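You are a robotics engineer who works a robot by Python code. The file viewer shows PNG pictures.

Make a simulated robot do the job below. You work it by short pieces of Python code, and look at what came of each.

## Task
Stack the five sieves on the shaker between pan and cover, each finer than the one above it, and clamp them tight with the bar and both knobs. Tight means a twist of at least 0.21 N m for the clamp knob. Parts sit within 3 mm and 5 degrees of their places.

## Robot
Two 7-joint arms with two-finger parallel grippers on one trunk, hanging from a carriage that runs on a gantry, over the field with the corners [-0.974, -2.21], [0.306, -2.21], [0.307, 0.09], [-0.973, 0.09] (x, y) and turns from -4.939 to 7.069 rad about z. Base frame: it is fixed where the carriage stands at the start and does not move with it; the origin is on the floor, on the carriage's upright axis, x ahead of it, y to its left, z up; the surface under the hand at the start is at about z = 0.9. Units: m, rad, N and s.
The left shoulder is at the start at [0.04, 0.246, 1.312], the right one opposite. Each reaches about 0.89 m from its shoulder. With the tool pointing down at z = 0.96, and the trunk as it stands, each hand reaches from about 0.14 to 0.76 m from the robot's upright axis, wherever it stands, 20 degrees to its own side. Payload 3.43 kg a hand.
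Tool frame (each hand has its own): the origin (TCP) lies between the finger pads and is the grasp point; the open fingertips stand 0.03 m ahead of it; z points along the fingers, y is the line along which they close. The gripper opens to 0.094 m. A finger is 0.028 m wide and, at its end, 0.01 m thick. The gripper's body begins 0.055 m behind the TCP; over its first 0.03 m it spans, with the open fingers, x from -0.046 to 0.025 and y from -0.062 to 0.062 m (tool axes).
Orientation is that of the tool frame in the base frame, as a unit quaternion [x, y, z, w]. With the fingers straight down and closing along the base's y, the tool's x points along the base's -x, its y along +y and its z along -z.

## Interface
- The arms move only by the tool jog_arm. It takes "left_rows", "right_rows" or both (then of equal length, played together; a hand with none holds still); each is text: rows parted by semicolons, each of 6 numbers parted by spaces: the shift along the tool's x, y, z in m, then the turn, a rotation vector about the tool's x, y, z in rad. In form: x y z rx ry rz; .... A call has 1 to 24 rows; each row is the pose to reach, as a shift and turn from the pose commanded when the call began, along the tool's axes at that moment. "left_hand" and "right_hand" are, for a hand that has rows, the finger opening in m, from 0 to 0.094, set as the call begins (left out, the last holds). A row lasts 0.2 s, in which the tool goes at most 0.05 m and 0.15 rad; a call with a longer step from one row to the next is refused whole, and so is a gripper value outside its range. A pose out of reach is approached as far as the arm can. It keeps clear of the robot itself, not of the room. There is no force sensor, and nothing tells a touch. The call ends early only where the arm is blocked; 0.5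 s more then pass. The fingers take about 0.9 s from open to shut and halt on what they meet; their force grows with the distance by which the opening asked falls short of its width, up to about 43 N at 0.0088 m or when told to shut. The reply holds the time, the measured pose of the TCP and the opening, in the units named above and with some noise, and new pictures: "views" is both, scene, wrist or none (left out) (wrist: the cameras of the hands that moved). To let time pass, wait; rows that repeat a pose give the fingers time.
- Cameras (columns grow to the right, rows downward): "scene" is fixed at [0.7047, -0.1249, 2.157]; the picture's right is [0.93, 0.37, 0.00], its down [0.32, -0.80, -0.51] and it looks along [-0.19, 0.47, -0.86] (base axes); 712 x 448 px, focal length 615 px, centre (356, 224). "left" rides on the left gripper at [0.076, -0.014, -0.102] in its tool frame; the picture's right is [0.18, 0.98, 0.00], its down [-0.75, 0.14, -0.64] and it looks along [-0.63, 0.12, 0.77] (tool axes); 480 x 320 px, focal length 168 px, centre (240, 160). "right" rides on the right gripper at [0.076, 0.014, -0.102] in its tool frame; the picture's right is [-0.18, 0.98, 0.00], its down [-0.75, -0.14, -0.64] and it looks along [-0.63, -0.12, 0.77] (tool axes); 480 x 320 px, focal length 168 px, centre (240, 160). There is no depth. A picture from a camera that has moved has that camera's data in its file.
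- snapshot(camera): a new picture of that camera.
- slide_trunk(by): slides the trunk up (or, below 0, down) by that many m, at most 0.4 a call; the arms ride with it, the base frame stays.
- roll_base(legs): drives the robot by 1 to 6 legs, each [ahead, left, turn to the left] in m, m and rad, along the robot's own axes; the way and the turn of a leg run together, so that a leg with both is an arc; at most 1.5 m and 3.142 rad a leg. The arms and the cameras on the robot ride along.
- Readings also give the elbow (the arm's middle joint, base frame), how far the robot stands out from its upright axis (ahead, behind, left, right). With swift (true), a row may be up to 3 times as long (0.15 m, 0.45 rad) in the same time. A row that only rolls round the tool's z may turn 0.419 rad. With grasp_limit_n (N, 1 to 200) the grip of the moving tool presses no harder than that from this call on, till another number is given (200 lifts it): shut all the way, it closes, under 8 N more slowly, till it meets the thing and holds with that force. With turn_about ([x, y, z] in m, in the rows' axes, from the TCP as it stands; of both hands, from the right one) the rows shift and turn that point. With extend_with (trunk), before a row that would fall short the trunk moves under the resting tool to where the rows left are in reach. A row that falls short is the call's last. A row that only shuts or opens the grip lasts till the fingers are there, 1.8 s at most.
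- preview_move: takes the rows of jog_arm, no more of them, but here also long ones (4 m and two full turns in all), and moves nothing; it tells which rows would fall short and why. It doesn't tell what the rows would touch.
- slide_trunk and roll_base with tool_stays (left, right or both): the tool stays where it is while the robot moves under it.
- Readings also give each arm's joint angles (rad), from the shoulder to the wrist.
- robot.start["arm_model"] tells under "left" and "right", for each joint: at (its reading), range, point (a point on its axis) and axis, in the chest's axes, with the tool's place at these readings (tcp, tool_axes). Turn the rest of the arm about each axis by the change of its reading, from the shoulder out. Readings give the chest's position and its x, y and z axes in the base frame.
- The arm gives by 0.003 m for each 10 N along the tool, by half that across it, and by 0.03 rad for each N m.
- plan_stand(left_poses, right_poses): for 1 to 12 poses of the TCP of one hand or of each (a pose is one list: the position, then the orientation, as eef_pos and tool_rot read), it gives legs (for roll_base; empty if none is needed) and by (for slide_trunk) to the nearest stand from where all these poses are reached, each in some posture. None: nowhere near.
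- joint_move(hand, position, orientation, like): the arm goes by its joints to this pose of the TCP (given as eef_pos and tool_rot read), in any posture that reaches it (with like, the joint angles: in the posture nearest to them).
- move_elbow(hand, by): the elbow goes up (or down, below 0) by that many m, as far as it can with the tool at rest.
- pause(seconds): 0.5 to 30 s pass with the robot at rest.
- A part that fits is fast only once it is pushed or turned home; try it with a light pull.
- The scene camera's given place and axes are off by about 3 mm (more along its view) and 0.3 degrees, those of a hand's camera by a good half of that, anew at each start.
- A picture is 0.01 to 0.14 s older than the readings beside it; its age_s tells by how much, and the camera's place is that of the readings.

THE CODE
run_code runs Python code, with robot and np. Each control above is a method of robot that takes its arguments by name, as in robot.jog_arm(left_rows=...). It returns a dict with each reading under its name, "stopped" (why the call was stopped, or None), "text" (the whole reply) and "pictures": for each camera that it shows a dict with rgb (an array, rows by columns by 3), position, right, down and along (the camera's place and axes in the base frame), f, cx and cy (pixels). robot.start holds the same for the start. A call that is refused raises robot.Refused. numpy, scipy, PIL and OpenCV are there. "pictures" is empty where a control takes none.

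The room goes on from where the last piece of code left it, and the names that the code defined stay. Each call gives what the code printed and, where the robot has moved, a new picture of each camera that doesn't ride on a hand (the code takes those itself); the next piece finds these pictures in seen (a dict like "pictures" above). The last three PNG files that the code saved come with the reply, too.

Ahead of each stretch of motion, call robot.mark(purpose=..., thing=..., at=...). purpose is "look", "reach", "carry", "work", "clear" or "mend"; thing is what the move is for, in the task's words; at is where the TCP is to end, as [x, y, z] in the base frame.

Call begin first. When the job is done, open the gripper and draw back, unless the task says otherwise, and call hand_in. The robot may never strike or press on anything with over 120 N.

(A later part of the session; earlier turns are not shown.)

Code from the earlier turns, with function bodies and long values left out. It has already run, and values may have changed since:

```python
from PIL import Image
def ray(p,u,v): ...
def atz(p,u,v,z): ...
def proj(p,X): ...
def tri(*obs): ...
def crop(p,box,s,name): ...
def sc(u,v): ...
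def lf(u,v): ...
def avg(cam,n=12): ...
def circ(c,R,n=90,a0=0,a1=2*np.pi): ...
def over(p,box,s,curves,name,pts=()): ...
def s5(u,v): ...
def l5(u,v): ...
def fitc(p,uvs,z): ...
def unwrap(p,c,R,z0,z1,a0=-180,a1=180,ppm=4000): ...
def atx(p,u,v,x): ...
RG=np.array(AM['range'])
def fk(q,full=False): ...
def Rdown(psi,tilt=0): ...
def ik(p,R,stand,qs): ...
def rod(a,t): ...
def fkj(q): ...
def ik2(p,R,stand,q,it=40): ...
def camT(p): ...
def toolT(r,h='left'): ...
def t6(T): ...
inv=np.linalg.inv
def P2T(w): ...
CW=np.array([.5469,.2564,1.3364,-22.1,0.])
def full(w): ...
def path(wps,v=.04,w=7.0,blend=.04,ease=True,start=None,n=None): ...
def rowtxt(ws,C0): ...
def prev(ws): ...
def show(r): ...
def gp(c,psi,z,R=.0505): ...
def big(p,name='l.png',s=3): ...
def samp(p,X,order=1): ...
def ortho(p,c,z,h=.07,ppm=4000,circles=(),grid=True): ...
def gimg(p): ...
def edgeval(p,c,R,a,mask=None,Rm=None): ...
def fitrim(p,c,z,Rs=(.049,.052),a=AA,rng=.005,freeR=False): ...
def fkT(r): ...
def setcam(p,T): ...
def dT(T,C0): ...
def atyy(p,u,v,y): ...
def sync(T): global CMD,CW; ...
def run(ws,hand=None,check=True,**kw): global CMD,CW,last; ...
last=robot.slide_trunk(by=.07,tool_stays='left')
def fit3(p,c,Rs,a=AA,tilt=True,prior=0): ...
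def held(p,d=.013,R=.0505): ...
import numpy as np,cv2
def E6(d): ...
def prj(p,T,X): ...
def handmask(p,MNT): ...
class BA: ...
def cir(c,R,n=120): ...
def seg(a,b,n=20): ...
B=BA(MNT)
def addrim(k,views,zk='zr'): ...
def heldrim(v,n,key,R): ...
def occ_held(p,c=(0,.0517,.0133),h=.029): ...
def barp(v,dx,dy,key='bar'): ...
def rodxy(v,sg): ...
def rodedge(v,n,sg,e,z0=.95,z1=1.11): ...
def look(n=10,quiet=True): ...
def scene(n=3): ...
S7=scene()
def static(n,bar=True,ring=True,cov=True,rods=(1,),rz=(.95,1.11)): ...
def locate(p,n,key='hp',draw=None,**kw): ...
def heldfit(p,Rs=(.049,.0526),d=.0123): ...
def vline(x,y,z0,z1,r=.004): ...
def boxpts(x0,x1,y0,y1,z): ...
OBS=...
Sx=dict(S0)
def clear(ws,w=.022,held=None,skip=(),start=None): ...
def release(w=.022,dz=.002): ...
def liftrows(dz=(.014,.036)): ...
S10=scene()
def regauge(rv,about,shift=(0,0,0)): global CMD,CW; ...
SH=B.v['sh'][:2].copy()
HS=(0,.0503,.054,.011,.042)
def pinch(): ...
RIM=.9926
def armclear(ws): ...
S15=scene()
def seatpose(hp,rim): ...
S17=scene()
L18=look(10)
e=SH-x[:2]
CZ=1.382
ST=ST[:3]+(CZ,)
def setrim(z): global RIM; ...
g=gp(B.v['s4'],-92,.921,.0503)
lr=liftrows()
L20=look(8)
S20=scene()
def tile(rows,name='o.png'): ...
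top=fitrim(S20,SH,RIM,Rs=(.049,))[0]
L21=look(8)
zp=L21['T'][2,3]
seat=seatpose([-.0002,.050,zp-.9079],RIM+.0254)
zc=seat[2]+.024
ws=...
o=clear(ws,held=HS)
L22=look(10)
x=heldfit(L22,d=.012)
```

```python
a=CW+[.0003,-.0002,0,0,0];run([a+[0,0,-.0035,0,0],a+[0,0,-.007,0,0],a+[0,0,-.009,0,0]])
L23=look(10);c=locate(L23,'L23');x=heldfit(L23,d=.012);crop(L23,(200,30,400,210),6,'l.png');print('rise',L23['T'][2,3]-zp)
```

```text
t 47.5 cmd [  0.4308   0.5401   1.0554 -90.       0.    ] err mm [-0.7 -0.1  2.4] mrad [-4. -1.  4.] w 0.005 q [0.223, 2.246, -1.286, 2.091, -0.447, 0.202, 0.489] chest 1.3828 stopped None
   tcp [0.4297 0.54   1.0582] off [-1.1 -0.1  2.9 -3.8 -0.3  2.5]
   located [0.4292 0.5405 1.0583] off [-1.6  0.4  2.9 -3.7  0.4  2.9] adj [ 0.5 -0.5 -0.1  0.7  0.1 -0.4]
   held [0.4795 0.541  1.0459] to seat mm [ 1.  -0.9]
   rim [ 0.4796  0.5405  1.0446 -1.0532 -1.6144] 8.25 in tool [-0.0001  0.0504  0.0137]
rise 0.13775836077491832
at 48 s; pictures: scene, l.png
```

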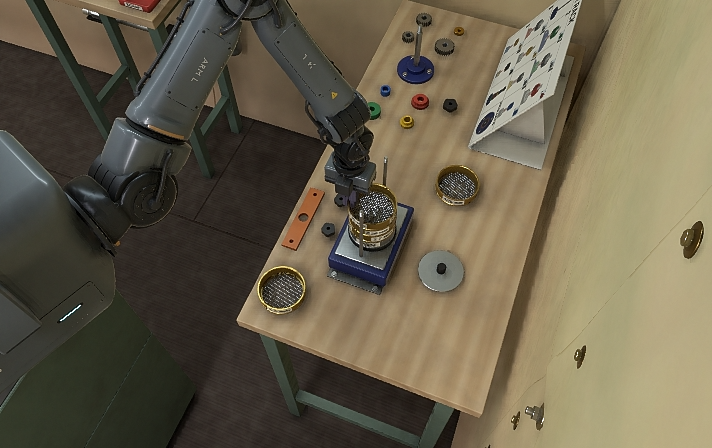

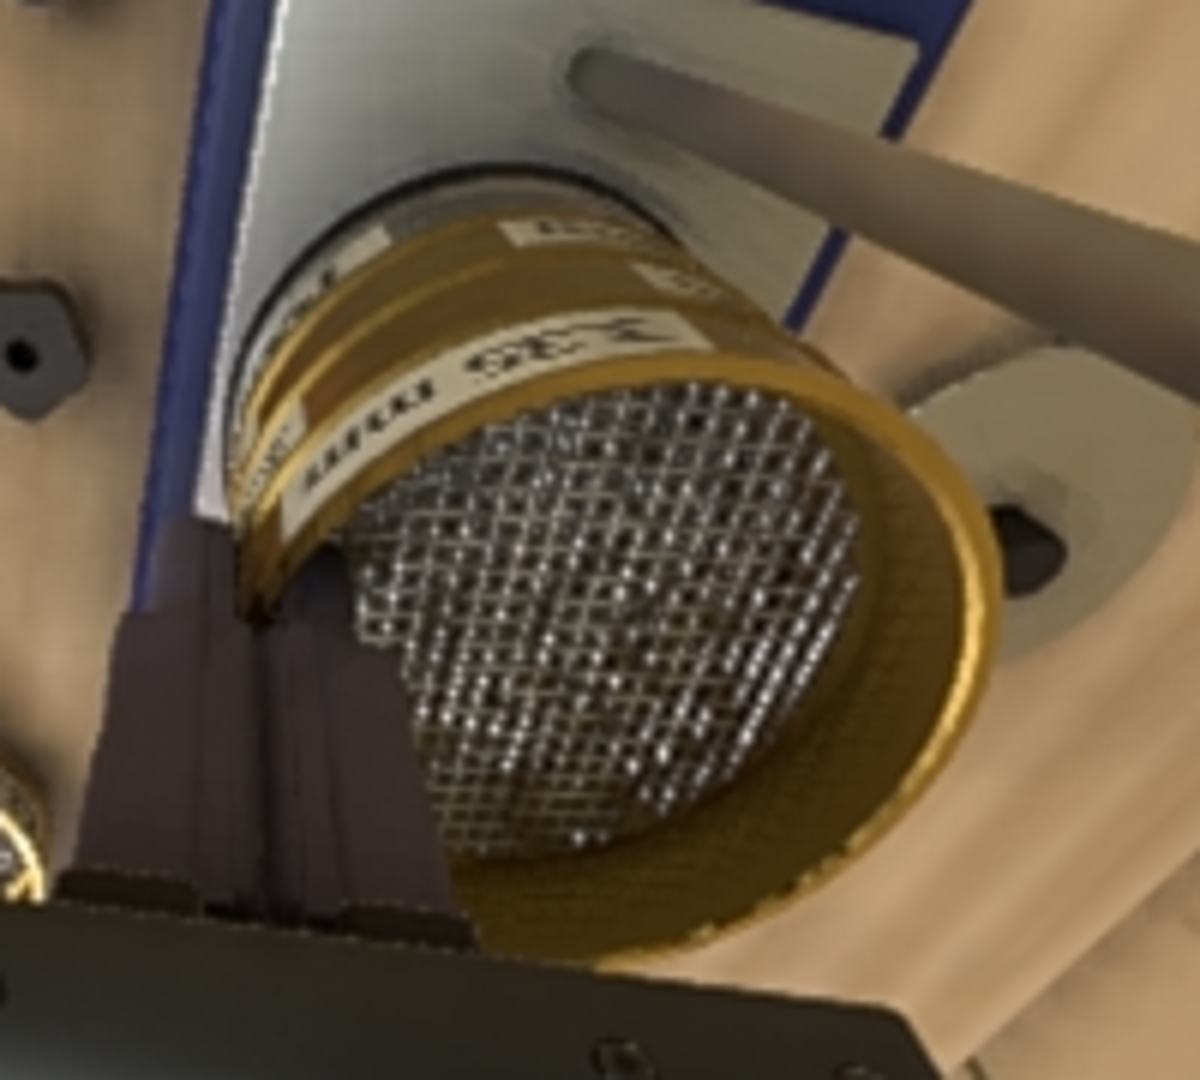

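```python
setrim(1.0455)
for k,s in(('rodA',-1),('rodB',1)): OBS[k]=vline(SH[0],SH[1]+s*.07,.94,1.13)
OBS['card']=np.array([[.618+t*.14,y,.884+t*.27] for t in np.linspace(0,1,20) for y in(.893,.92,.95)])
robot.mark(purpose='clear',thing='3.35 mm sieve',at=[.431,.54,1.10])
release(dz=.003)
g=gp(B.v['s5'],-90,.921,.0503);g[1]-=.0008
lr=liftrows()
ws=lr+list(path([[.445,.543,1.112,-90],[.555,.57,1.105,-90],[.573,.70,1.02,-90],g+[0,0,.045,0,0],g],v=.04,blend=[.015,.045,.05,.025],start=lr[-1]))
o=clear(ws,skip=('stack','s5'));print(np.array(ws));armclear(ws)
assert min(v[0] for k,v in o.items())>.012
robot.mark(purpose='reach',thing='4.75 mm sieve',at=[float(x) for x in g[:3]])
run(ws)
L24=look(8);x,s=fitrim(L24,B.v['s5'],.908,Rs=(.049,.0526));print(x,inv(L24['T'])@np.r_[x,.908,1])
crop(L24,(180,30,400,210),5,'l.png')
S24=scene();crop(S24,(320,140,440,280),7,'s.png');print(fitrim(S24,SH,RIM,Rs=(.049,)))
```

```text
t 48.3 cmd [  0.4308   0.5401   1.0584 -90.       0.    ] err mm [ 0.   1.  -1.9] mrad [-4. -1.  4.] w 0.0217 q [0.222, 2.244, -1.288, 2.089, -0.447, 0.201, 0.489] chest 1.3824 stopped None
   clear: {'rodB': (10, 'body')}
[[  0.4308   0.5401   1.0724 -90.       0.    ]
 [  0.4308   0.5401   1.0944 -90.       0.    ]
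 [  0.4427   0.5426   1.1069 -90.       0.    ]
 [  0.4759   0.5506   1.11   -90.       0.    ]
 [  0.5132   0.5598   1.1076 -90.       0.    ]
 [  0.5458   0.5772   1.0993 -90.       0.    ]
 [  0.5601   0.607    1.0808 -90.       0.    ]
 [  0.5646   0.6391   1.0598 -90.       0.    ]
 [  0.5689   0.671    1.0387 -90.       0.    ]
 [  0.5719   0.7018   1.0158 -90.       0.    ]
 [  0.5728   0.7305   0.9902 -90.       0.    ]
 [  0.5727   0.7525   0.9592 -90.       0.    ]
 [  0.5727   0.7552   0.9338 -90.       0.    ]
 [  0.5727   0.7552   0.921  -90.       0.    ]]
   arm clear (np.float64(0.08251586893173377), 'rodB', 3) margin -0.53
Traceback (most recent call last):
  File "code44", line 11, in <module>
    assert min(v[0] for k,v in o.items())>.012
           ^^^^^^^^^^^^^^^^^^^^^^^^^^^^^^^^^^^
AssertionError
at 48 s; pictures: scene
```

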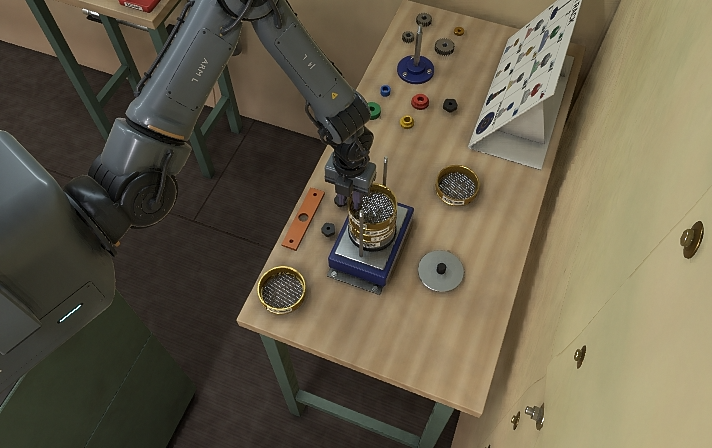

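```python
ws=lr+list(path([[.445,.543,1.112,-90],[.565,.565,1.11,-90],[.578,.69,1.04,-90],g+[0,0,.045,0,0],g],v=.04,blend=[.015,.045,.05,.025],start=lr[-1]))
o=clear(ws,skip=('stack','s5'));print(prev(ws))
q=np.array(last['left_joint angles'])
for w in ws:
    q,m,pts=ik2(w[:3],Rdown(w[3]),ST,q,30);print(w[:3],q.round(2),round(m,2))
```

```text
clear: {'rodB': (20, 'body')}
every row is in reach
[0.4308 0.5401 1.0724] [ 0.52  2.23 -1.35  2.09 -0.71  0.18  0.41] 0.33
[0.4308 0.5401 1.0944] [ 0.71  2.25 -1.35  2.1  -0.89  0.19  0.37] 0.31
[0.4419 0.5423 1.1064] [ 0.72  2.24 -1.31  2.08 -0.94  0.22  0.36] 0.32
[0.4735 0.5482 1.1115] [ 0.61  2.19 -1.2   1.99 -0.93  0.27  0.38] 0.37
[0.5094 0.5548 1.1109] [ 0.45  2.14 -1.08  1.88 -0.9   0.32  0.39] 0.43
[0.5441 0.5649 1.1082] [ 0.27  2.09 -0.94  1.75 -0.87  0.38  0.39] 0.48
[0.5659 0.5901 1.0958] [ 0.13  2.04 -0.87  1.61 -0.83  0.44  0.35] 0.52
[0.5709 0.6217 1.0783] [ 0.04  2.   -0.87  1.48 -0.77  0.49  0.3 ] 0.57
[0.5741 0.6534 1.0604] [-0.08  1.94 -0.84  1.34 -0.72  0.55  0.25] 0.62
[0.5761 0.6835 1.0399] [-0.22  1.88 -0.77  1.19 -0.68  0.61  0.21] 0.69
[0.5761 0.7108 1.0156] [-0.45  1.79 -0.57  1.01 -0.68  0.66  0.14] 0.7
[0.5743 0.7353 0.9886] [-0.93  1.79 -0.36  0.89 -0.39  0.78  0.32] 0.23
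[0.5729 0.7532 0.9574] [-1.15  1.8  -0.05  0.74 -0.07  0.86  0.56] -0.06
[0.5727 0.7552 0.9332] [-1.15  1.78  0.05  0.71 -0.02  0.86  0.58] -0.15
[0.5727 0.7552 0.921 ] [-1.15  1.78  0.09  0.7   0.    0.86  0.6 ] -0.29
at 48 s; pictures: scene
```

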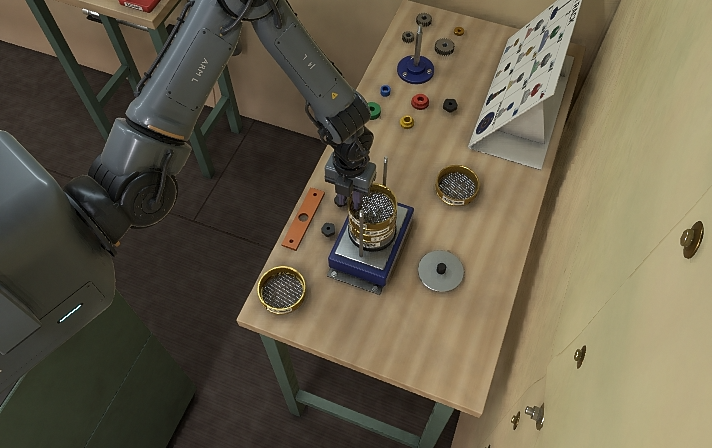

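```python
def ik3(p,R,q,it=30):
    bx,by,h,cz=ST;Rb=rod([0,0,1],h);pl=Rb.T@(np.array(p)-[bx,by,cz]);Rl=Rb.T@R;q=np.array(q,float)
    for i in range(it):
        a,b,J,pts=fkj(q);E=Rl@b.T;e=np.r_[pl-a,.5*np.array([E[2,1]-E[1,2],E[0,2]-E[2,0],E[1,0]-E[0,1]])]
        dq=J.T@np.linalg.solve(J@J.T+1e-4*np.eye(6),e);q=np.clip(q+dq/max(1,np.abs(dq).max()/.2),RG[:,0],RG[:,1])
    return q,np.linalg.norm(e),pts@Rb.T+[bx,by,cz]
for psi in(-90,-60):
    g=gp(B.v['s5'],psi,.921,.0503)
    for qs in([0.328,1.676,-1.805,1.049,-0.117,0.621,0.257],[-.4,1.8,-.8,1.,-.3,.7,.3],last['left_joint angles']):
        q,e,pts=ik3(g[:3],Rdown(psi),qs)
        d=min(np.linalg.norm(OBS[k]-(pts[a]*(1-t)+pts[a+1]*t),axis=1).min() for k in('rodA','rodB') for a in(2,3,4) for t in np.linspace(0,1,15))
        print(psi,q.round(2),round(e,4),pts[3].round(3),pts[4].round(3),round(d,3))
```

```text
-90 [ 0.73  1.18 -2.05  0.21 -0.53  1.    0.1 ] 0.0 [0.399 0.485 1.258] [0.566 0.69  1.153] 0.065
-90 [-1.15  1.77 -0.02  0.72 -0.01  0.85  0.58] 0.4246 [0.394 0.518 1.381] [0.579 0.69  1.25 ] 0.164
-90 [ 0.73  1.18 -2.05  0.21 -0.53  1.    0.1 ] 0.0 [0.399 0.485 1.258] [0.566 0.69  1.153] 0.065
-60 [ 0.81  1.2  -1.84  0.26 -0.85  0.81  0.33] 0.0 [0.411 0.481 1.271] [0.59  0.675 1.165] 0.084
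-60 [-1.15  1.81 -0.07  0.81 -0.06  0.79  1.11] 0.3265 [0.403 0.512 1.386] [0.585 0.669 1.234] 0.151
-60 [ 0.81  1.2  -1.84  0.26 -0.85  0.81  0.33] 0.0 [0.411 0.481 1.271] [0.59  0.675 1.165] 0.084
at 48 s; pictures: none, as the robot has not moved
```

```python
def armclear(ws):
    q=np.array(last['left_joint angles']);best=9;em=0
    for w in ws:
        w=full(w);q,e,pts=ik3(w[:3],Rdown(w[3],w[4]),q);em=max(em,e)
        best=min(best,min(np.linalg.norm(OBS[k]-(pts[a]*(1-t)+pts[a+1]*t),axis=1).min() for k in('rodA','rodB') for a in(2,3,4) for t in np.linspace(0,1,15)))
    print('   arm axis to rods',round(best,3),'ikerr',round(em,4),'q end',q.round(2))
g=gp((.6235,.7555),-45,.921,.0503)
ws=lr+list(path([[.445,.543,1.112,-90],[.57,.56,1.115,-78],[.595,.68,1.05,-52],g+[0,0,.05,0,0],g],v=.04,blend=[.015,.045,.05,.025],start=lr[-1]))
o=clear(ws,skip=('stack','s5'));armclear(ws);print(prev(ws))
assert min(v[0] for k,v in o.items())>.012
robot.mark(purpose='reach',thing='4.75 mm sieve',at=[float(x) for x in g[:3]])
run(ws)
L24=look(8);x,s=fitrim(L24,B.v['s5'],.908,Rs=(.049,.0526));print(x,inv(L24['T'])@np.r_[x,.908,1])
big(L24)
S24=scene();crop(S24,(300,100,500,280),6,'s.png');print(fitrim(S24,SH,RIM,Rs=(.049,)),last['left_elbow'])
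```

```text
clear: {'rodB': (26, 'body')}
   arm axis to rods 0.136 ikerr 0.3113 q end [-1.15  1.83 -0.08  0.83 -0.07  0.77  1.39]
every row is in reach
t 53.4 cmd [  0.5879   0.7199   0.921  -45.       0.    ] err mm [-0.3 -0.8  0.2] mrad [-4. -0.  1.] w 0.0217 q [0.829, 1.196, -1.799, 0.274, -0.908, 0.752, 0.557] chest 1.3826 stopped None
   tcp [0.5872 0.7199 0.9211] off [-0.8 -0.   0.1 -1.5 -0.4  2.1]
[0.6224 0.7551] [-0.0001  0.0498  0.0131  1.    ]
(array([0.4774, 0.5417]), np.float64(6.422257275246324)) [0.4155, 0.4777, 1.2757]
at 53 s; pictures: scene, l.png, s.png
```

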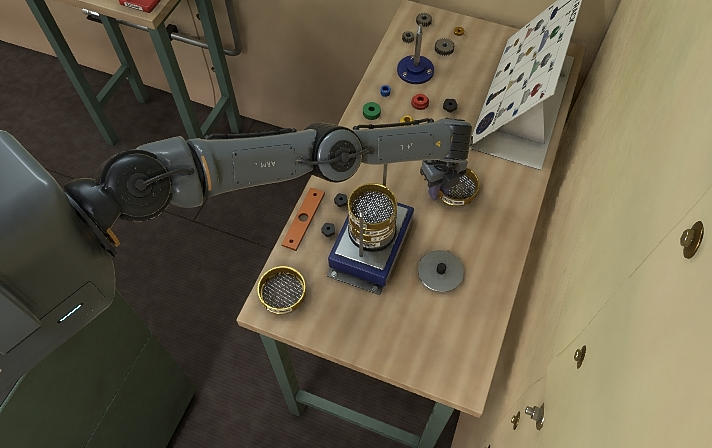

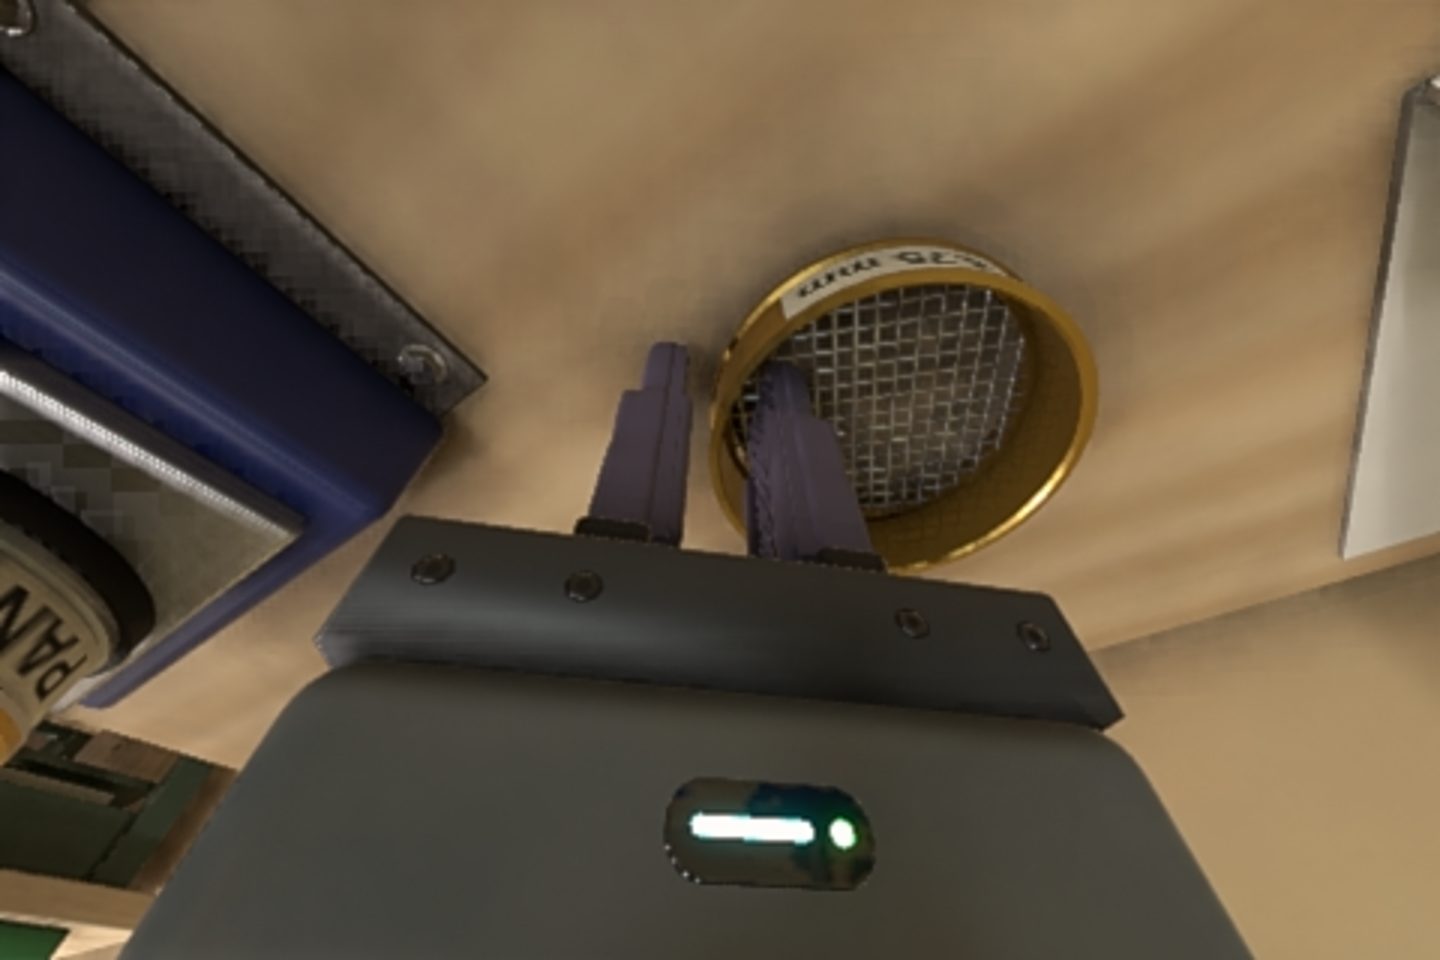

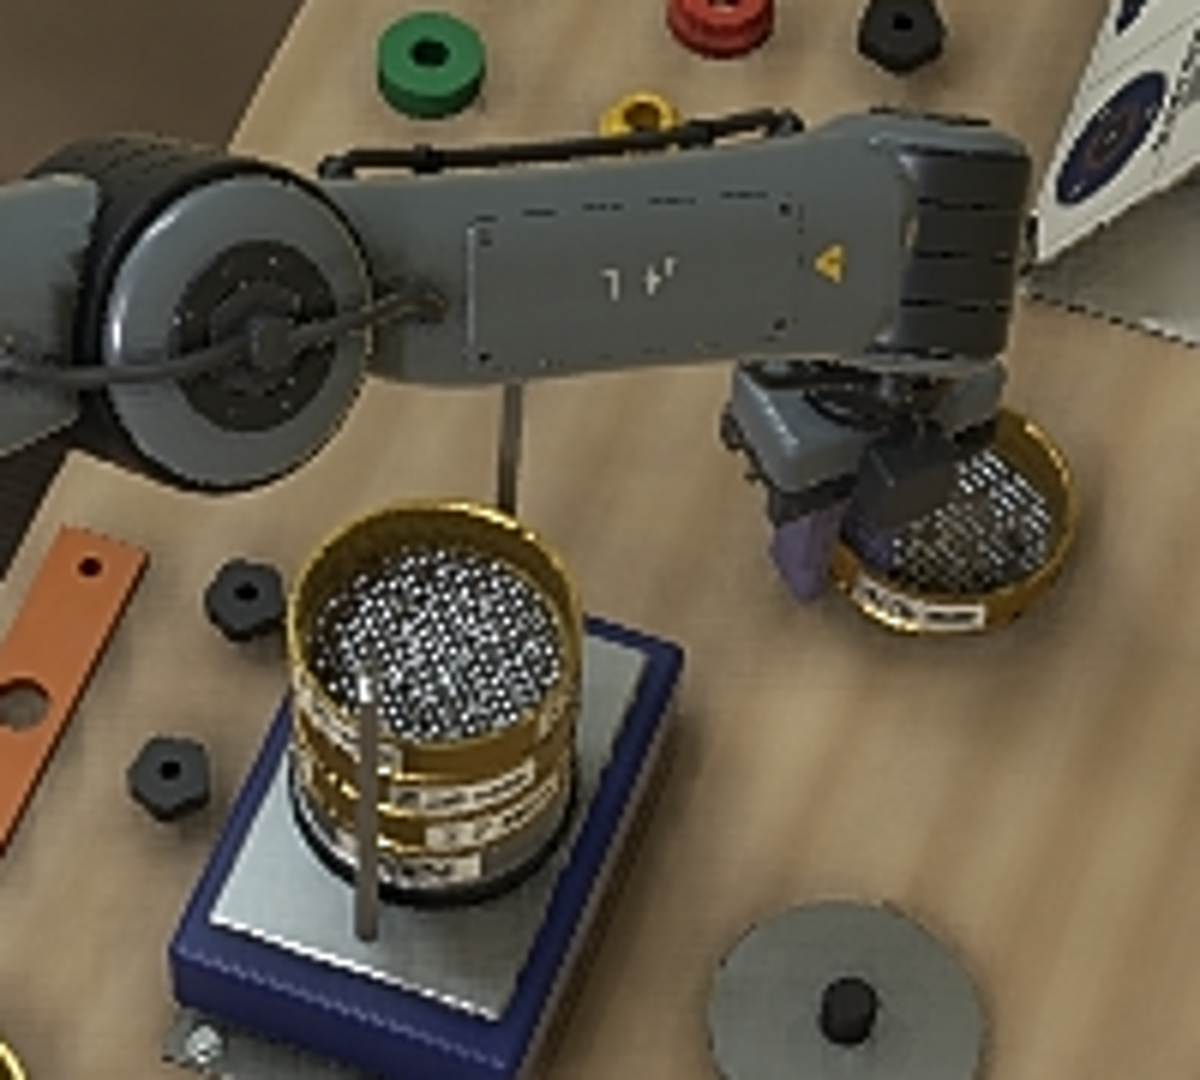

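```python
tile([[ortho(S24,SH,RIM,.07,5000,[.049,.0526]),ortho(S20,SH,1.019,.07,5000,[.049,.0526])],[ortho(Sx,B.v['s4'],.908,.07,5000,[.049,.0526]),ortho(Sx,B.v['s3'],.908,.07,5000,[.049,.0526])]])
for p,z in((S24,RIM),(S20,1.019),(S10,.9676)): print([fitrim(p,SH,z,Rs=R)[0] for R in((.049,),(.0485,.0535),(.0535,))])
crop(L24,(0,100,110,270),6,'l.png')
```

```text
[array([0.4774, 0.5417]), array([0.4775, 0.5421]), array([0.4799, 0.5367])]
[array([0.4803, 0.5416]), array([0.4796, 0.5417]), array([0.4813, 0.5352])]
[array([0.481 , 0.5408]), array([0.4806, 0.5409]), array([0.4792, 0.5351])]
at 53 s; pictures: o.png, l.png
```

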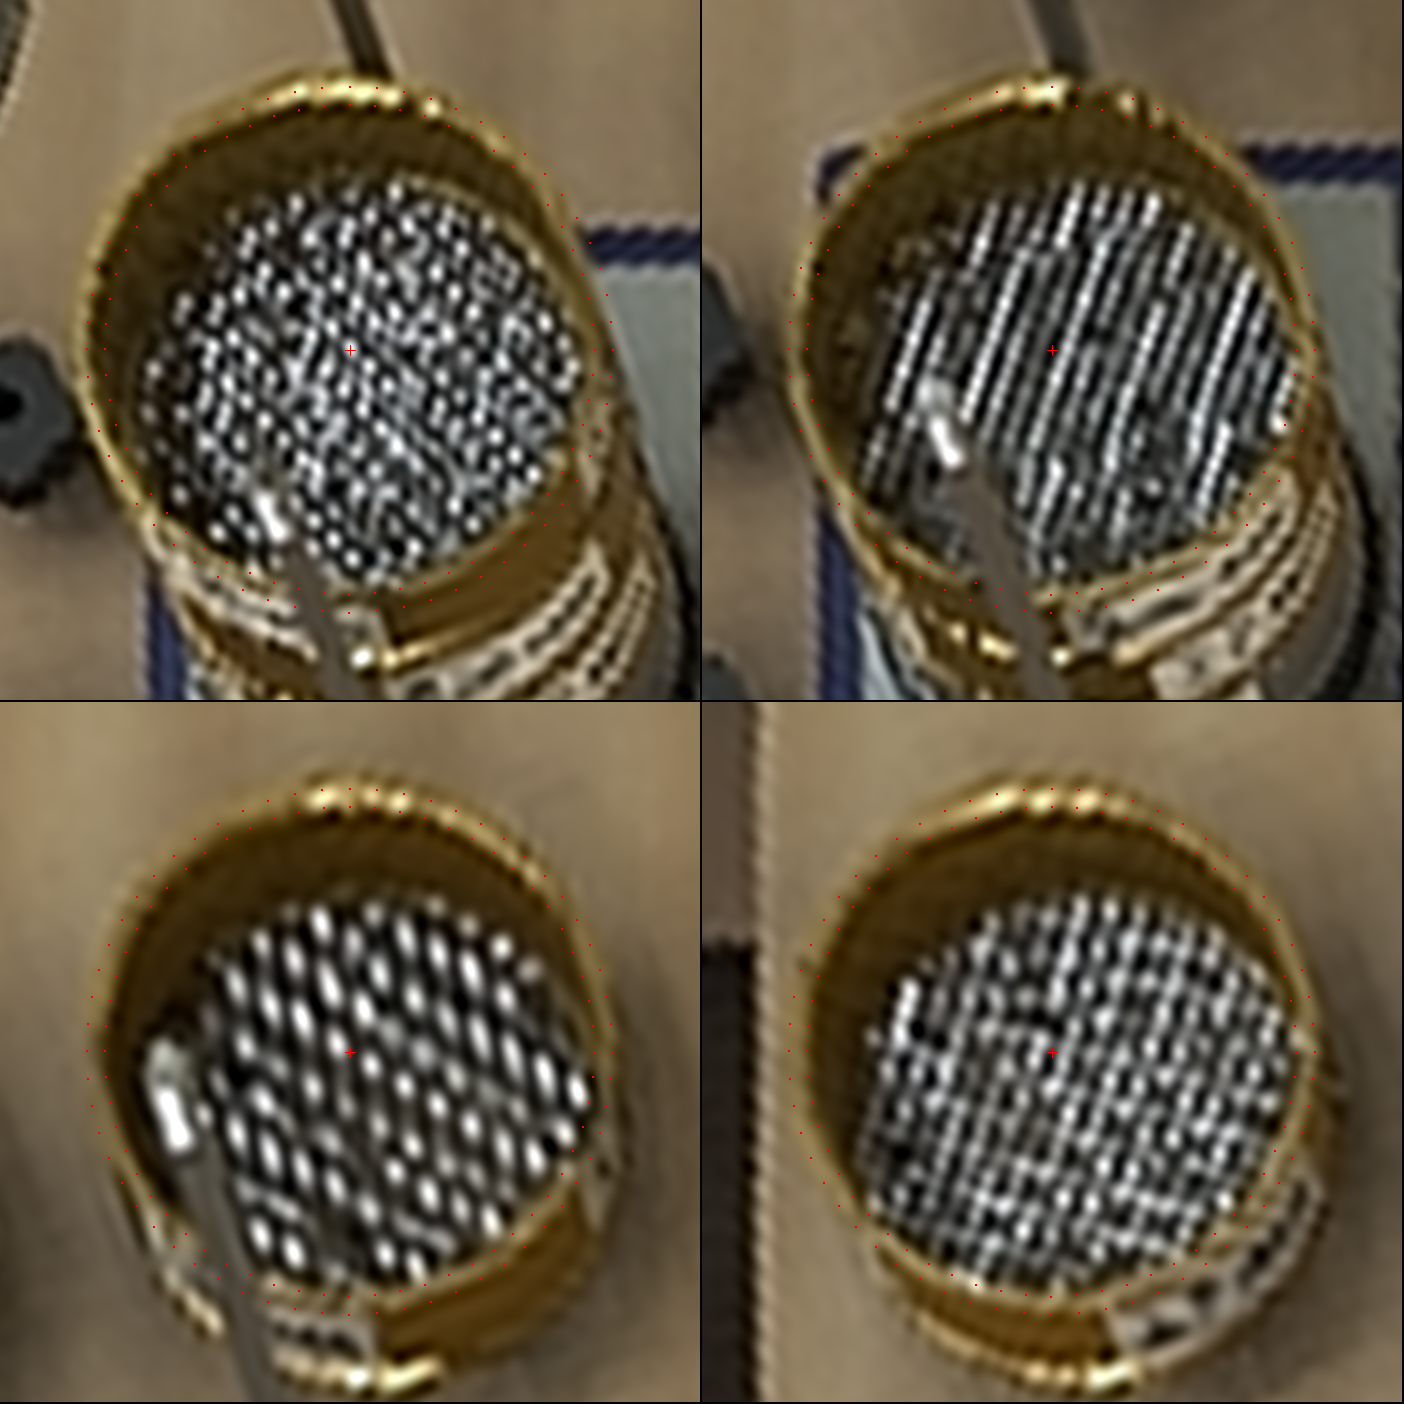

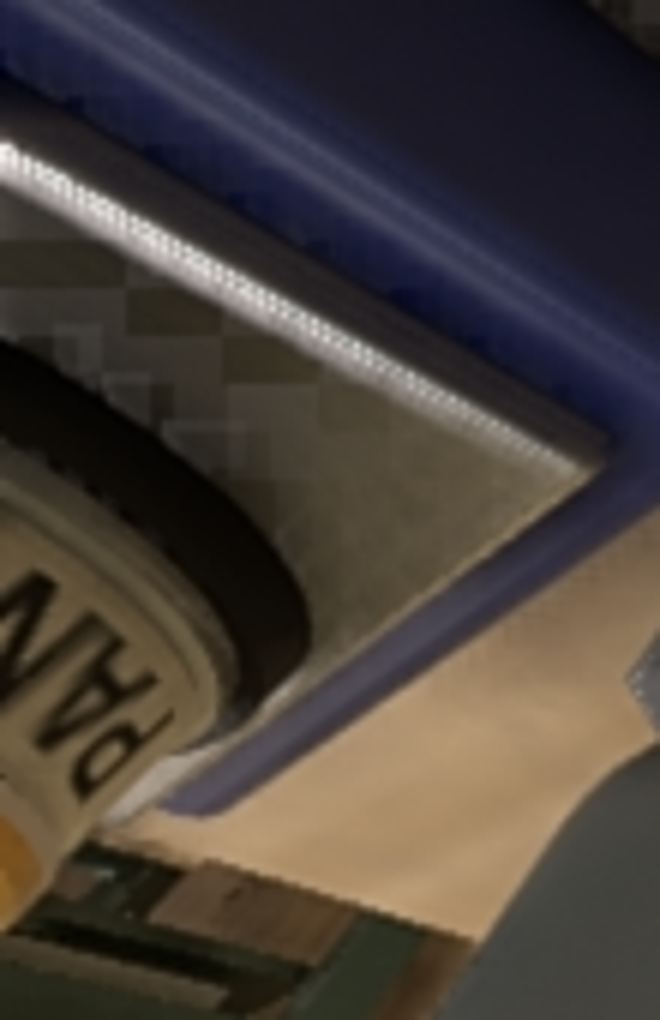

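```python
a=np.radians(np.r_[np.arange(-170,110,1.5)])
print('s2 hover hand (.4781,.5391):',fitrim(S17,(.478,.539),1.027,Rs=(.0485,.0535),a=a)[0],' pan hover hand (.482,.5382):',fitrim(S7,(.482,.538),.9771,Rs=(.0485,.0535),a=a)[0])
for k in('s1','s2','s3','s4','s5'): print(k,B.v[k],fitrim(Sx,B.v[k],.9084,Rs=(.0485,.0535))[0])
tile([[ortho(S17,(.4781,.5391),1.027,.07,5000,[.049,.0526]),ortho(S15,SH,.9934,.07,5000,[.049,.0526])]])
```

```text
s2 hover hand (.4781,.5391): [0.4767 0.5408]  pan hover hand (.482,.5382): [0.4785 0.5352]
s1 [0.3406 0.3448] [0.3404 0.3448]
s2 [0.6527 0.3678] [0.6532 0.3682]
s3 [0.3398 0.7354] [0.3402 0.7356]
s4 [0.4699 0.7675] [0.4699 0.7681]
s5 [0.623 0.756] [0.6222 0.7579]
at 53 s; pictures: o.png
```

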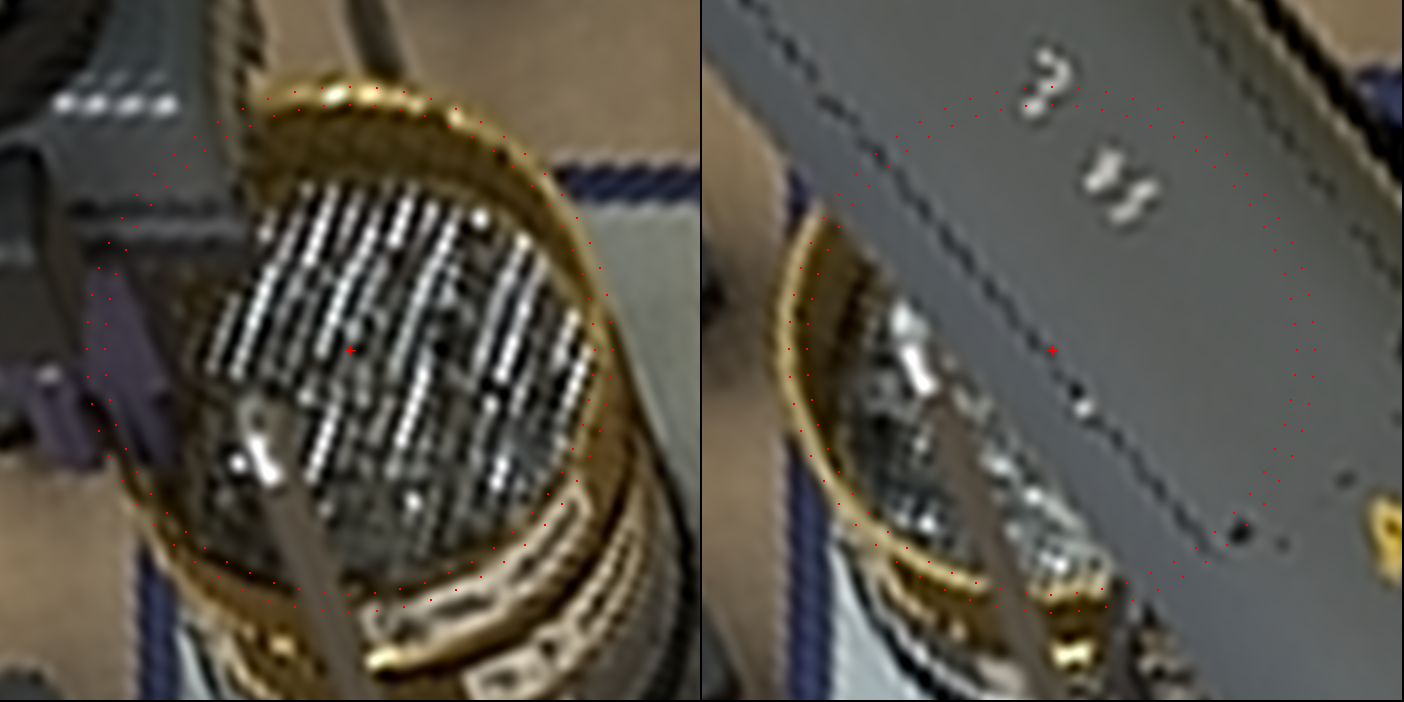

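```python
pinch()
L25=look(8);x=heldfit(L25,d=.013);zp=L25['T'][2,3]
del OBS['s5']
seat=np.array([SH[0]-.0501+.0006,SH[1]+.0001,zp+.1634,-90,0]);print(seat)
zc=seat[2]+.026
ws=path([CW+[0,0,.07,0,0],[.585,.63,1.08,-72],[.57,seat[1]+.005,zc,-90],[.53,seat[1],zc,-90],[seat[0],seat[1],zc-.002,-90],seat+[0,0,.008,0,0]],v=.036,blend=[.04,.05,.03,.02,.014])
print(ws);o=clear(ws,held=HS,w=.005)
assert min(v[0] for k,v in o.items() if k!='stack')>.008
robot.mark(purpose='carry',thing='4.75 mm sieve',at=[float(x) for x in seat[:3]])
run(ws)
L26=look(10);c=locate(L26,'L26');x=heldfit(L26,d=.013);big(L26)
```

```text
t 54.2 cmd [  0.5879   0.7199   0.921  -45.       0.    ] err mm [-0.3 -1.   0.1] mrad [-3. -1.  1.] w 0.0051 q [0.827, 1.196, -1.792, 0.276, -0.911, 0.749, 0.553] chest 1.3826 stopped None
   tcp [0.5872 0.7194 0.9208] off [-0.8 -0.5 -0.2 -1.9 -1.   1.7]
   rim [ 0.6227  0.7548  0.9073 -0.1641 -0.0871] 8.3 in tool [-0.0001  0.0502  0.0134]
[  0.431    0.5402   1.0842 -90.       0.    ]
[[  0.5879   0.7199   0.9371 -45.       0.    ]
 [  0.5879   0.7184   0.9692 -45.4557   0.    ]
 [  0.5875   0.7059   1.002  -49.2098   0.    ]
 [  0.5867   0.6836   1.027  -55.9224   0.    ]
 [  0.586    0.6606   1.0497 -62.8072   0.    ]
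 [  0.5843   0.6358   1.0702 -69.692    0.    ]
 [  0.5808   0.6076   1.0867 -76.5767   0.    ]
 [  0.5754   0.576    1.0992 -83.4615   0.    ]
 [  0.5608   0.5466   1.1092 -89.4424   0.    ]
 [  0.5263   0.5406   1.11   -90.       0.    ]
 [  0.4909   0.5402   1.1094 -90.       0.    ]
 [  0.4555   0.5402   1.1087 -90.       0.    ]
 [  0.4335   0.5402   1.1035 -90.       0.    ]
 [  0.431    0.5402   1.0922 -90.       0.    ]]
   clear: {'rodA': (12, 'held'), 'rodB': (12, 'held'), 'stack': (4, 'held')}
t 57.6 cmd [  0.431    0.5402   1.0922 -90.       0.    ] err mm [-0.4  0.2  0.1] mrad [3. 0. 3.] w 0.0051 q [0.813, 2.232, -1.389, 2.093, -0.969, 0.162, 0.346] chest 1.3813 stopped None
   tcp [0.4308 0.5407 1.092 ] off [-0.1  0.5 -0.1  3.8  0.1  3. ]
   located [0.4306 0.5407 1.0918] off [-0.4  0.5 -0.3  3.7  0.4  3. ] adj [-0.  -0.3  0.2  0.3 -0.1  0. ]
   held [0.4809 0.5413 1.0794] to seat mm [-0.4 -1.2]
   rim [ 0.481   0.5403  1.0773 -0.5835 -1.28  ] 8.3 in tool [-0.0006  0.0505  0.0145]
at 58 s; pictures: scene, l.png
```

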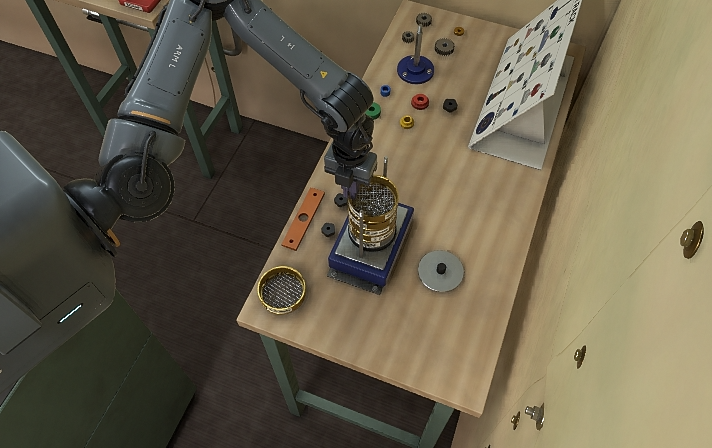

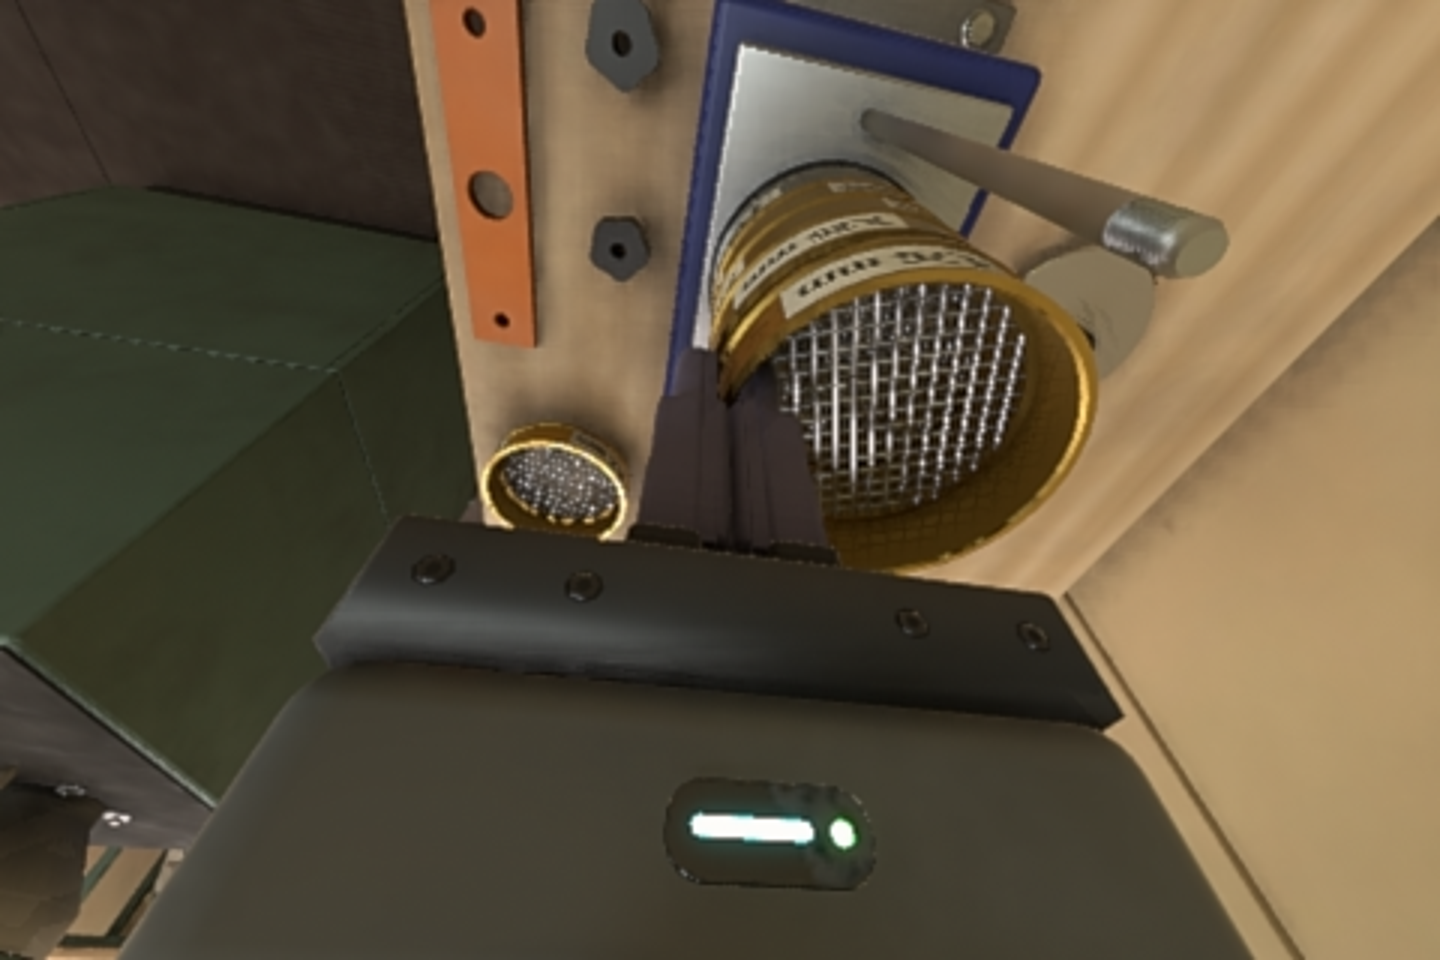

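```python
a=CW+[-.0004,-.0002,0,0,0];run([a+[0,0,-.0035,0,0],a+[0,0,-.007,0,0],a+[0,0,-.0095,0,0]])
L27=look(10);c=locate(L27,'L27');x=heldfit(L27,d=.013);crop(L27,(200,30,420,210),6,'l.png');print('rise',L27['T'][2,3]-zp)
qq=np.array(last['left_joint angles'])
xs=[.30,.33,.36,.39,.42]
for z in(1.0,1.06,1.12,1.18):
    print('z',z,xs)
    for y in(.40,.45,.50,.54,.58):
        print('  ',y,[round(float(ik2([x_,y,z],Rdown(-90),ST,qq,25)[1]),2) for x_ in xs])
```

```text
t 58.4 cmd [  0.4306   0.54     1.0827 -90.       0.    ] err mm [-0.4 -0.1  2.9] mrad [ 1. -1.  6.] w 0.0051 q [0.813, 2.222, -1.408, 2.091, -0.951, 0.152, 0.346] chest 1.3815 stopped None
   tcp [0.4303 0.5405 1.0855] off [-0.2  0.5  2.8  1.6 -1.1  4.3]
   located [0.4302 0.5404 1.0855] off [-0.4  0.3  2.8  1.5 -0.9  4.1] adj [-0.1 -0.1  0.   0.2 -0.1  0.2]
   held [0.4805 0.541  1.0731] to seat mm [-0.1 -0.9]
   rim [ 0.4809  0.54    1.071  -1.0545 -1.5341] 8.22 in tool [-0.0006  0.0506  0.0145]
rise 0.16474179475855222
z 1.0 [0.3, 0.33, 0.36, 0.39, 0.42]
   0.4 [-0.02, 0.03, 0.08, 0.14, 0.2]
   0.45 [0.09, 0.13, 0.17, 0.23, 0.29]
   0.5 [0.21, 0.24, 0.29, 0.34, 0.4]
   0.54 [0.31, 0.34, 0.39, 0.44, 0.49]
   0.58 [0.32, 0.35, 0.39, 0.44, 0.49]
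z 1.06 [0.3, 0.33, 0.36, 0.39, 0.42]
   0.4 [-0.16, -0.1, -0.04, 0.03, 0.1]
   0.45 [-0.02, 0.02, 0.07, 0.13, 0.2]
   0.5 [0.11, 0.15, 0.2, 0.26, 0.32]
   0.54 [0.11, 0.17, 0.23, 0.29, 0.36]
   0.58 [0.13, 0.18, 0.23, 0.3, 0.36]
z 1.12 [0.3, 0.33, 0.36, 0.39, 0.42]
   0.4 [-0.25, -0.2, -0.13, -0.05, 0.03]
   0.45 [-0.06, -0.05, 0.01, 0.07, 0.14]
   0.5 [-0.07, 0.02, 0.12, 0.2, 0.27]
   0.54 [-0.07, 0.02, 0.1, 0.18, 0.26]
   0.58 [-0.04, 0.04, 0.11, 0.19, 0.26]
z 1.18 [0.3, 0.33, 0.36, 0.39, 0.42]
   0.4 [-0.26, -0.24, -0.16, -0.08, 0.0]
   0.45 [-0.07, -0.08, -0.02, 0.05, 0.12]
   0.5 [-0.13, -0.04, 0.04, 0.12, 0.18]
   0.54 [-0.14, -0.05, 0.03, 0.11, 0.17]
   0.58 [-0.13, -0.04, 0.03, 0.11, 0.17]
at 58 s; pictures: scene, l.png
```

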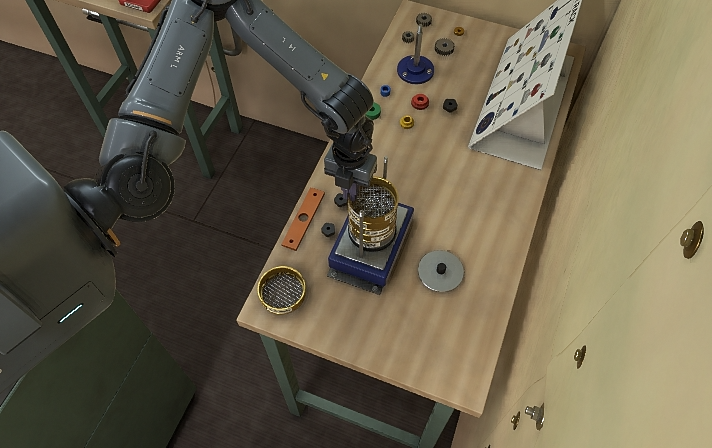

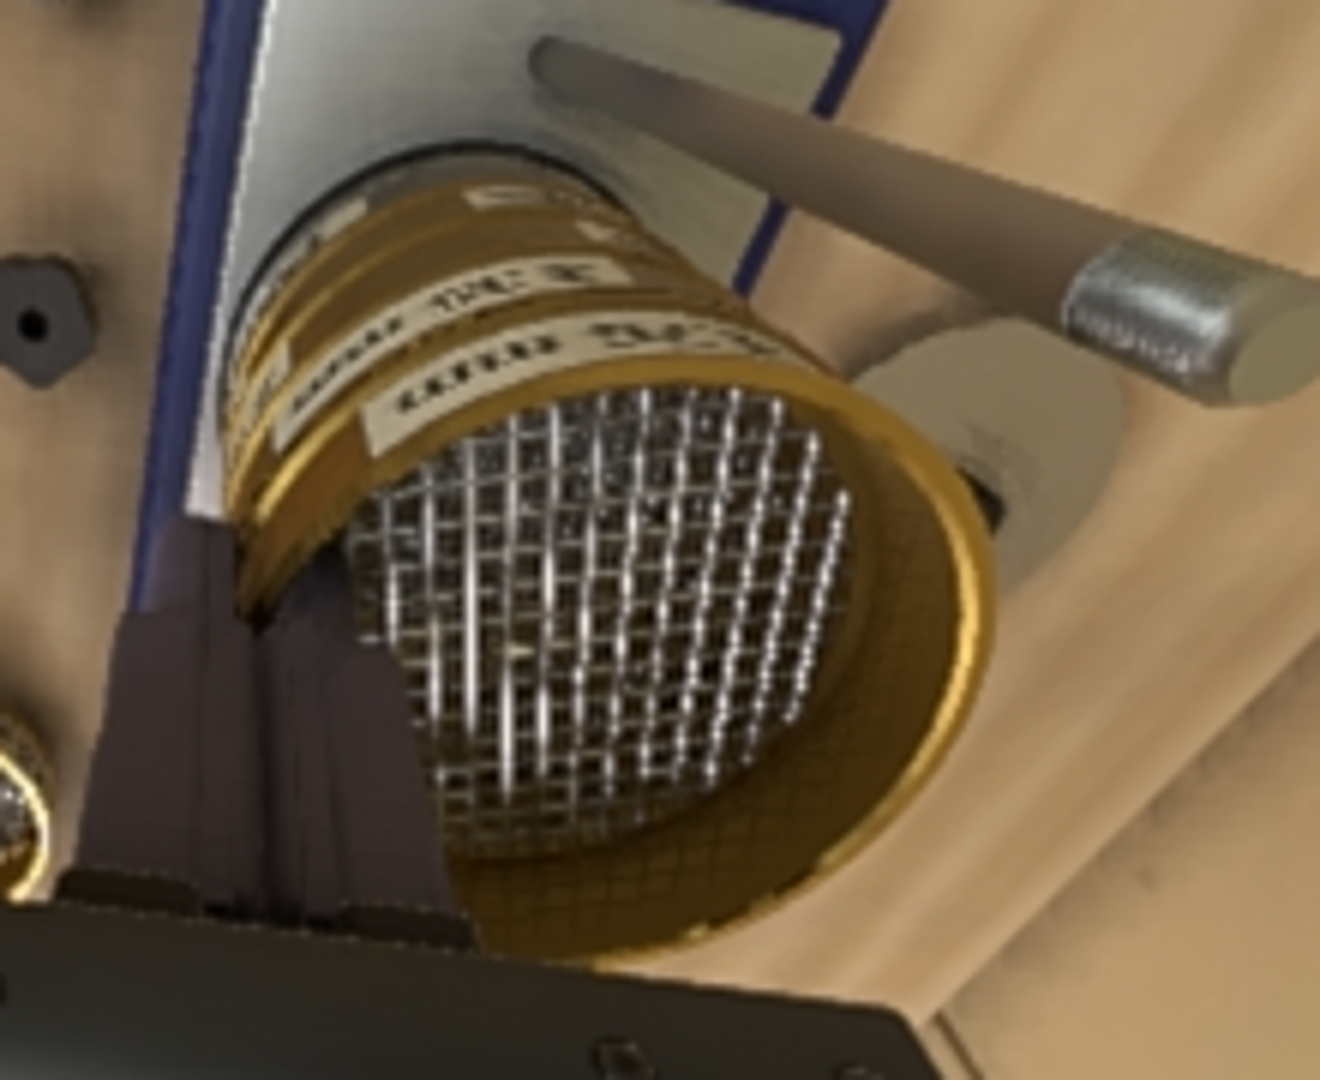

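```python
setrim(1.072)
g1=gp(B.v['s1'],-180,.921,.0503)
def plan_s1(st):
    lr=[st+[0,0,d,0,0] for d in(.014,.034)]
    return lr+list(path([[.365,.55,1.125,-98],[.335,.52,1.04,-125],[.335,.44,.985,-165],g1+[0,0,.035,0,0],g1],v=.04,w=8.2,blend=[.03,.04,.04,.02],start=lr[-1]))
ws=plan_s1(CW+[0,0,.003,0,0]);print(np.array(ws));o=clear(ws[2:],skip=('s1',),start=ws[1])
def cpose(c,psi,z): return gp(c,psi,z,.0503)
zs=.921+.1905
back=[g1+[0,.005,.05,0,0],cpose((.335,.47),-180,1.04),cpose((.35,.53),-175,zs+.02),cpose((.40,.54),-150,zs+.026),cpose((.445,.54),-120,zs+.026),cpose(SH,-95,zs+.022),cpose(SH,-95,zs+.008)]
wb=path(back,v=.036,w=8,blend=[.03,.04,.03,.03,.03,.012],start=g1);print(wb);o=clear(wb,held=HS,w=.005,skip=('s1',),start=g1)
for i in range(0,1):
    allw=ws+list(wb);print(len(allw),prev(allw))
```

```text
[[   0.4306    0.54      1.0997  -90.        0.    ]
 [   0.4306    0.54      1.1197  -90.        0.    ]
 [   0.4129    0.5427    1.1211  -92.1523    0.    ]
 [   0.3776    0.5472    1.1218  -97.0543    0.    ]
 [   0.3571    0.5421    1.1026 -105.1102    0.    ]
 [   0.3481    0.5331    1.0772 -113.1835    0.    ]
 [   0.3398    0.5236    1.0529 -121.2568    0.    ]
 [   0.3355    0.5109    1.0349 -129.33      0.    ]
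 [   0.335     0.4952    1.0229 -137.4033    0.    ]
 [   0.335     0.479     1.0118 -145.4766    0.    ]
 [   0.335     0.4629    1.0007 -153.5499    0.    ]
 [   0.3353    0.4461    0.9893 -161.6232    0.    ]
 [   0.3369    0.4256    0.9758 -169.6965    0.    ]
 [   0.3398    0.4017    0.9589 -177.7698    0.    ]
 [   0.3406    0.3951    0.9341 -180.        0.    ]
 [   0.3406    0.3951    0.921  -180.        0.    ]]
   clear: {'stack': (8, 'cam')}
[[   0.3406    0.3967    0.937  -180.        0.    ]
 [   0.3403    0.4059    0.9673 -180.        0.    ]
 [   0.3391    0.4327    0.9897 -180.        0.    ]
 [   0.3377    0.4632    1.0073 -180.        0.    ]
 [   0.3363    0.4937    1.0251 -179.9709    0.    ]
 [   0.3366    0.521     1.0473 -179.4015    0.    ]
 [   0.339     0.543     1.0747 -178.1027    0.    ]
 [   0.3424    0.5622    1.1041 -176.4954    0.    ]
 [   0.3494    0.5793    1.1304 -171.6372    0.    ]
 [   0.3587    0.5817    1.1342 -163.7916    0.    ]
 [   0.3679    0.5827    1.1361 -155.946     0.    ]
 [   0.3763    0.5818    1.1373 -148.1004    0.    ]
 [   0.3835    0.5776    1.1375 -140.2548    0.    ]
 [   0.3904    0.5728    1.1375 -132.4092    0.    ]
 [   0.3974    0.5679    1.1375 -124.5637    0.    ]
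 [   0.4054    0.5623    1.1369 -116.7181    0.    ]
 [   0.4143    0.556     1.1357 -108.8725    0.    ]
 [   0.4234    0.5495    1.1345 -101.0269    0.    ]
 [   0.4294    0.5451    1.1312  -95.7965    0.    ]
 [   0.4304    0.5445    1.1195  -95.        0.    ]]
   clear: {'rodA': (12, 'held'), 'rodB': (12, 'held'), 'stack': (5, 'held')}
36 every row is in reach
at 58 s; pictures: scene
```

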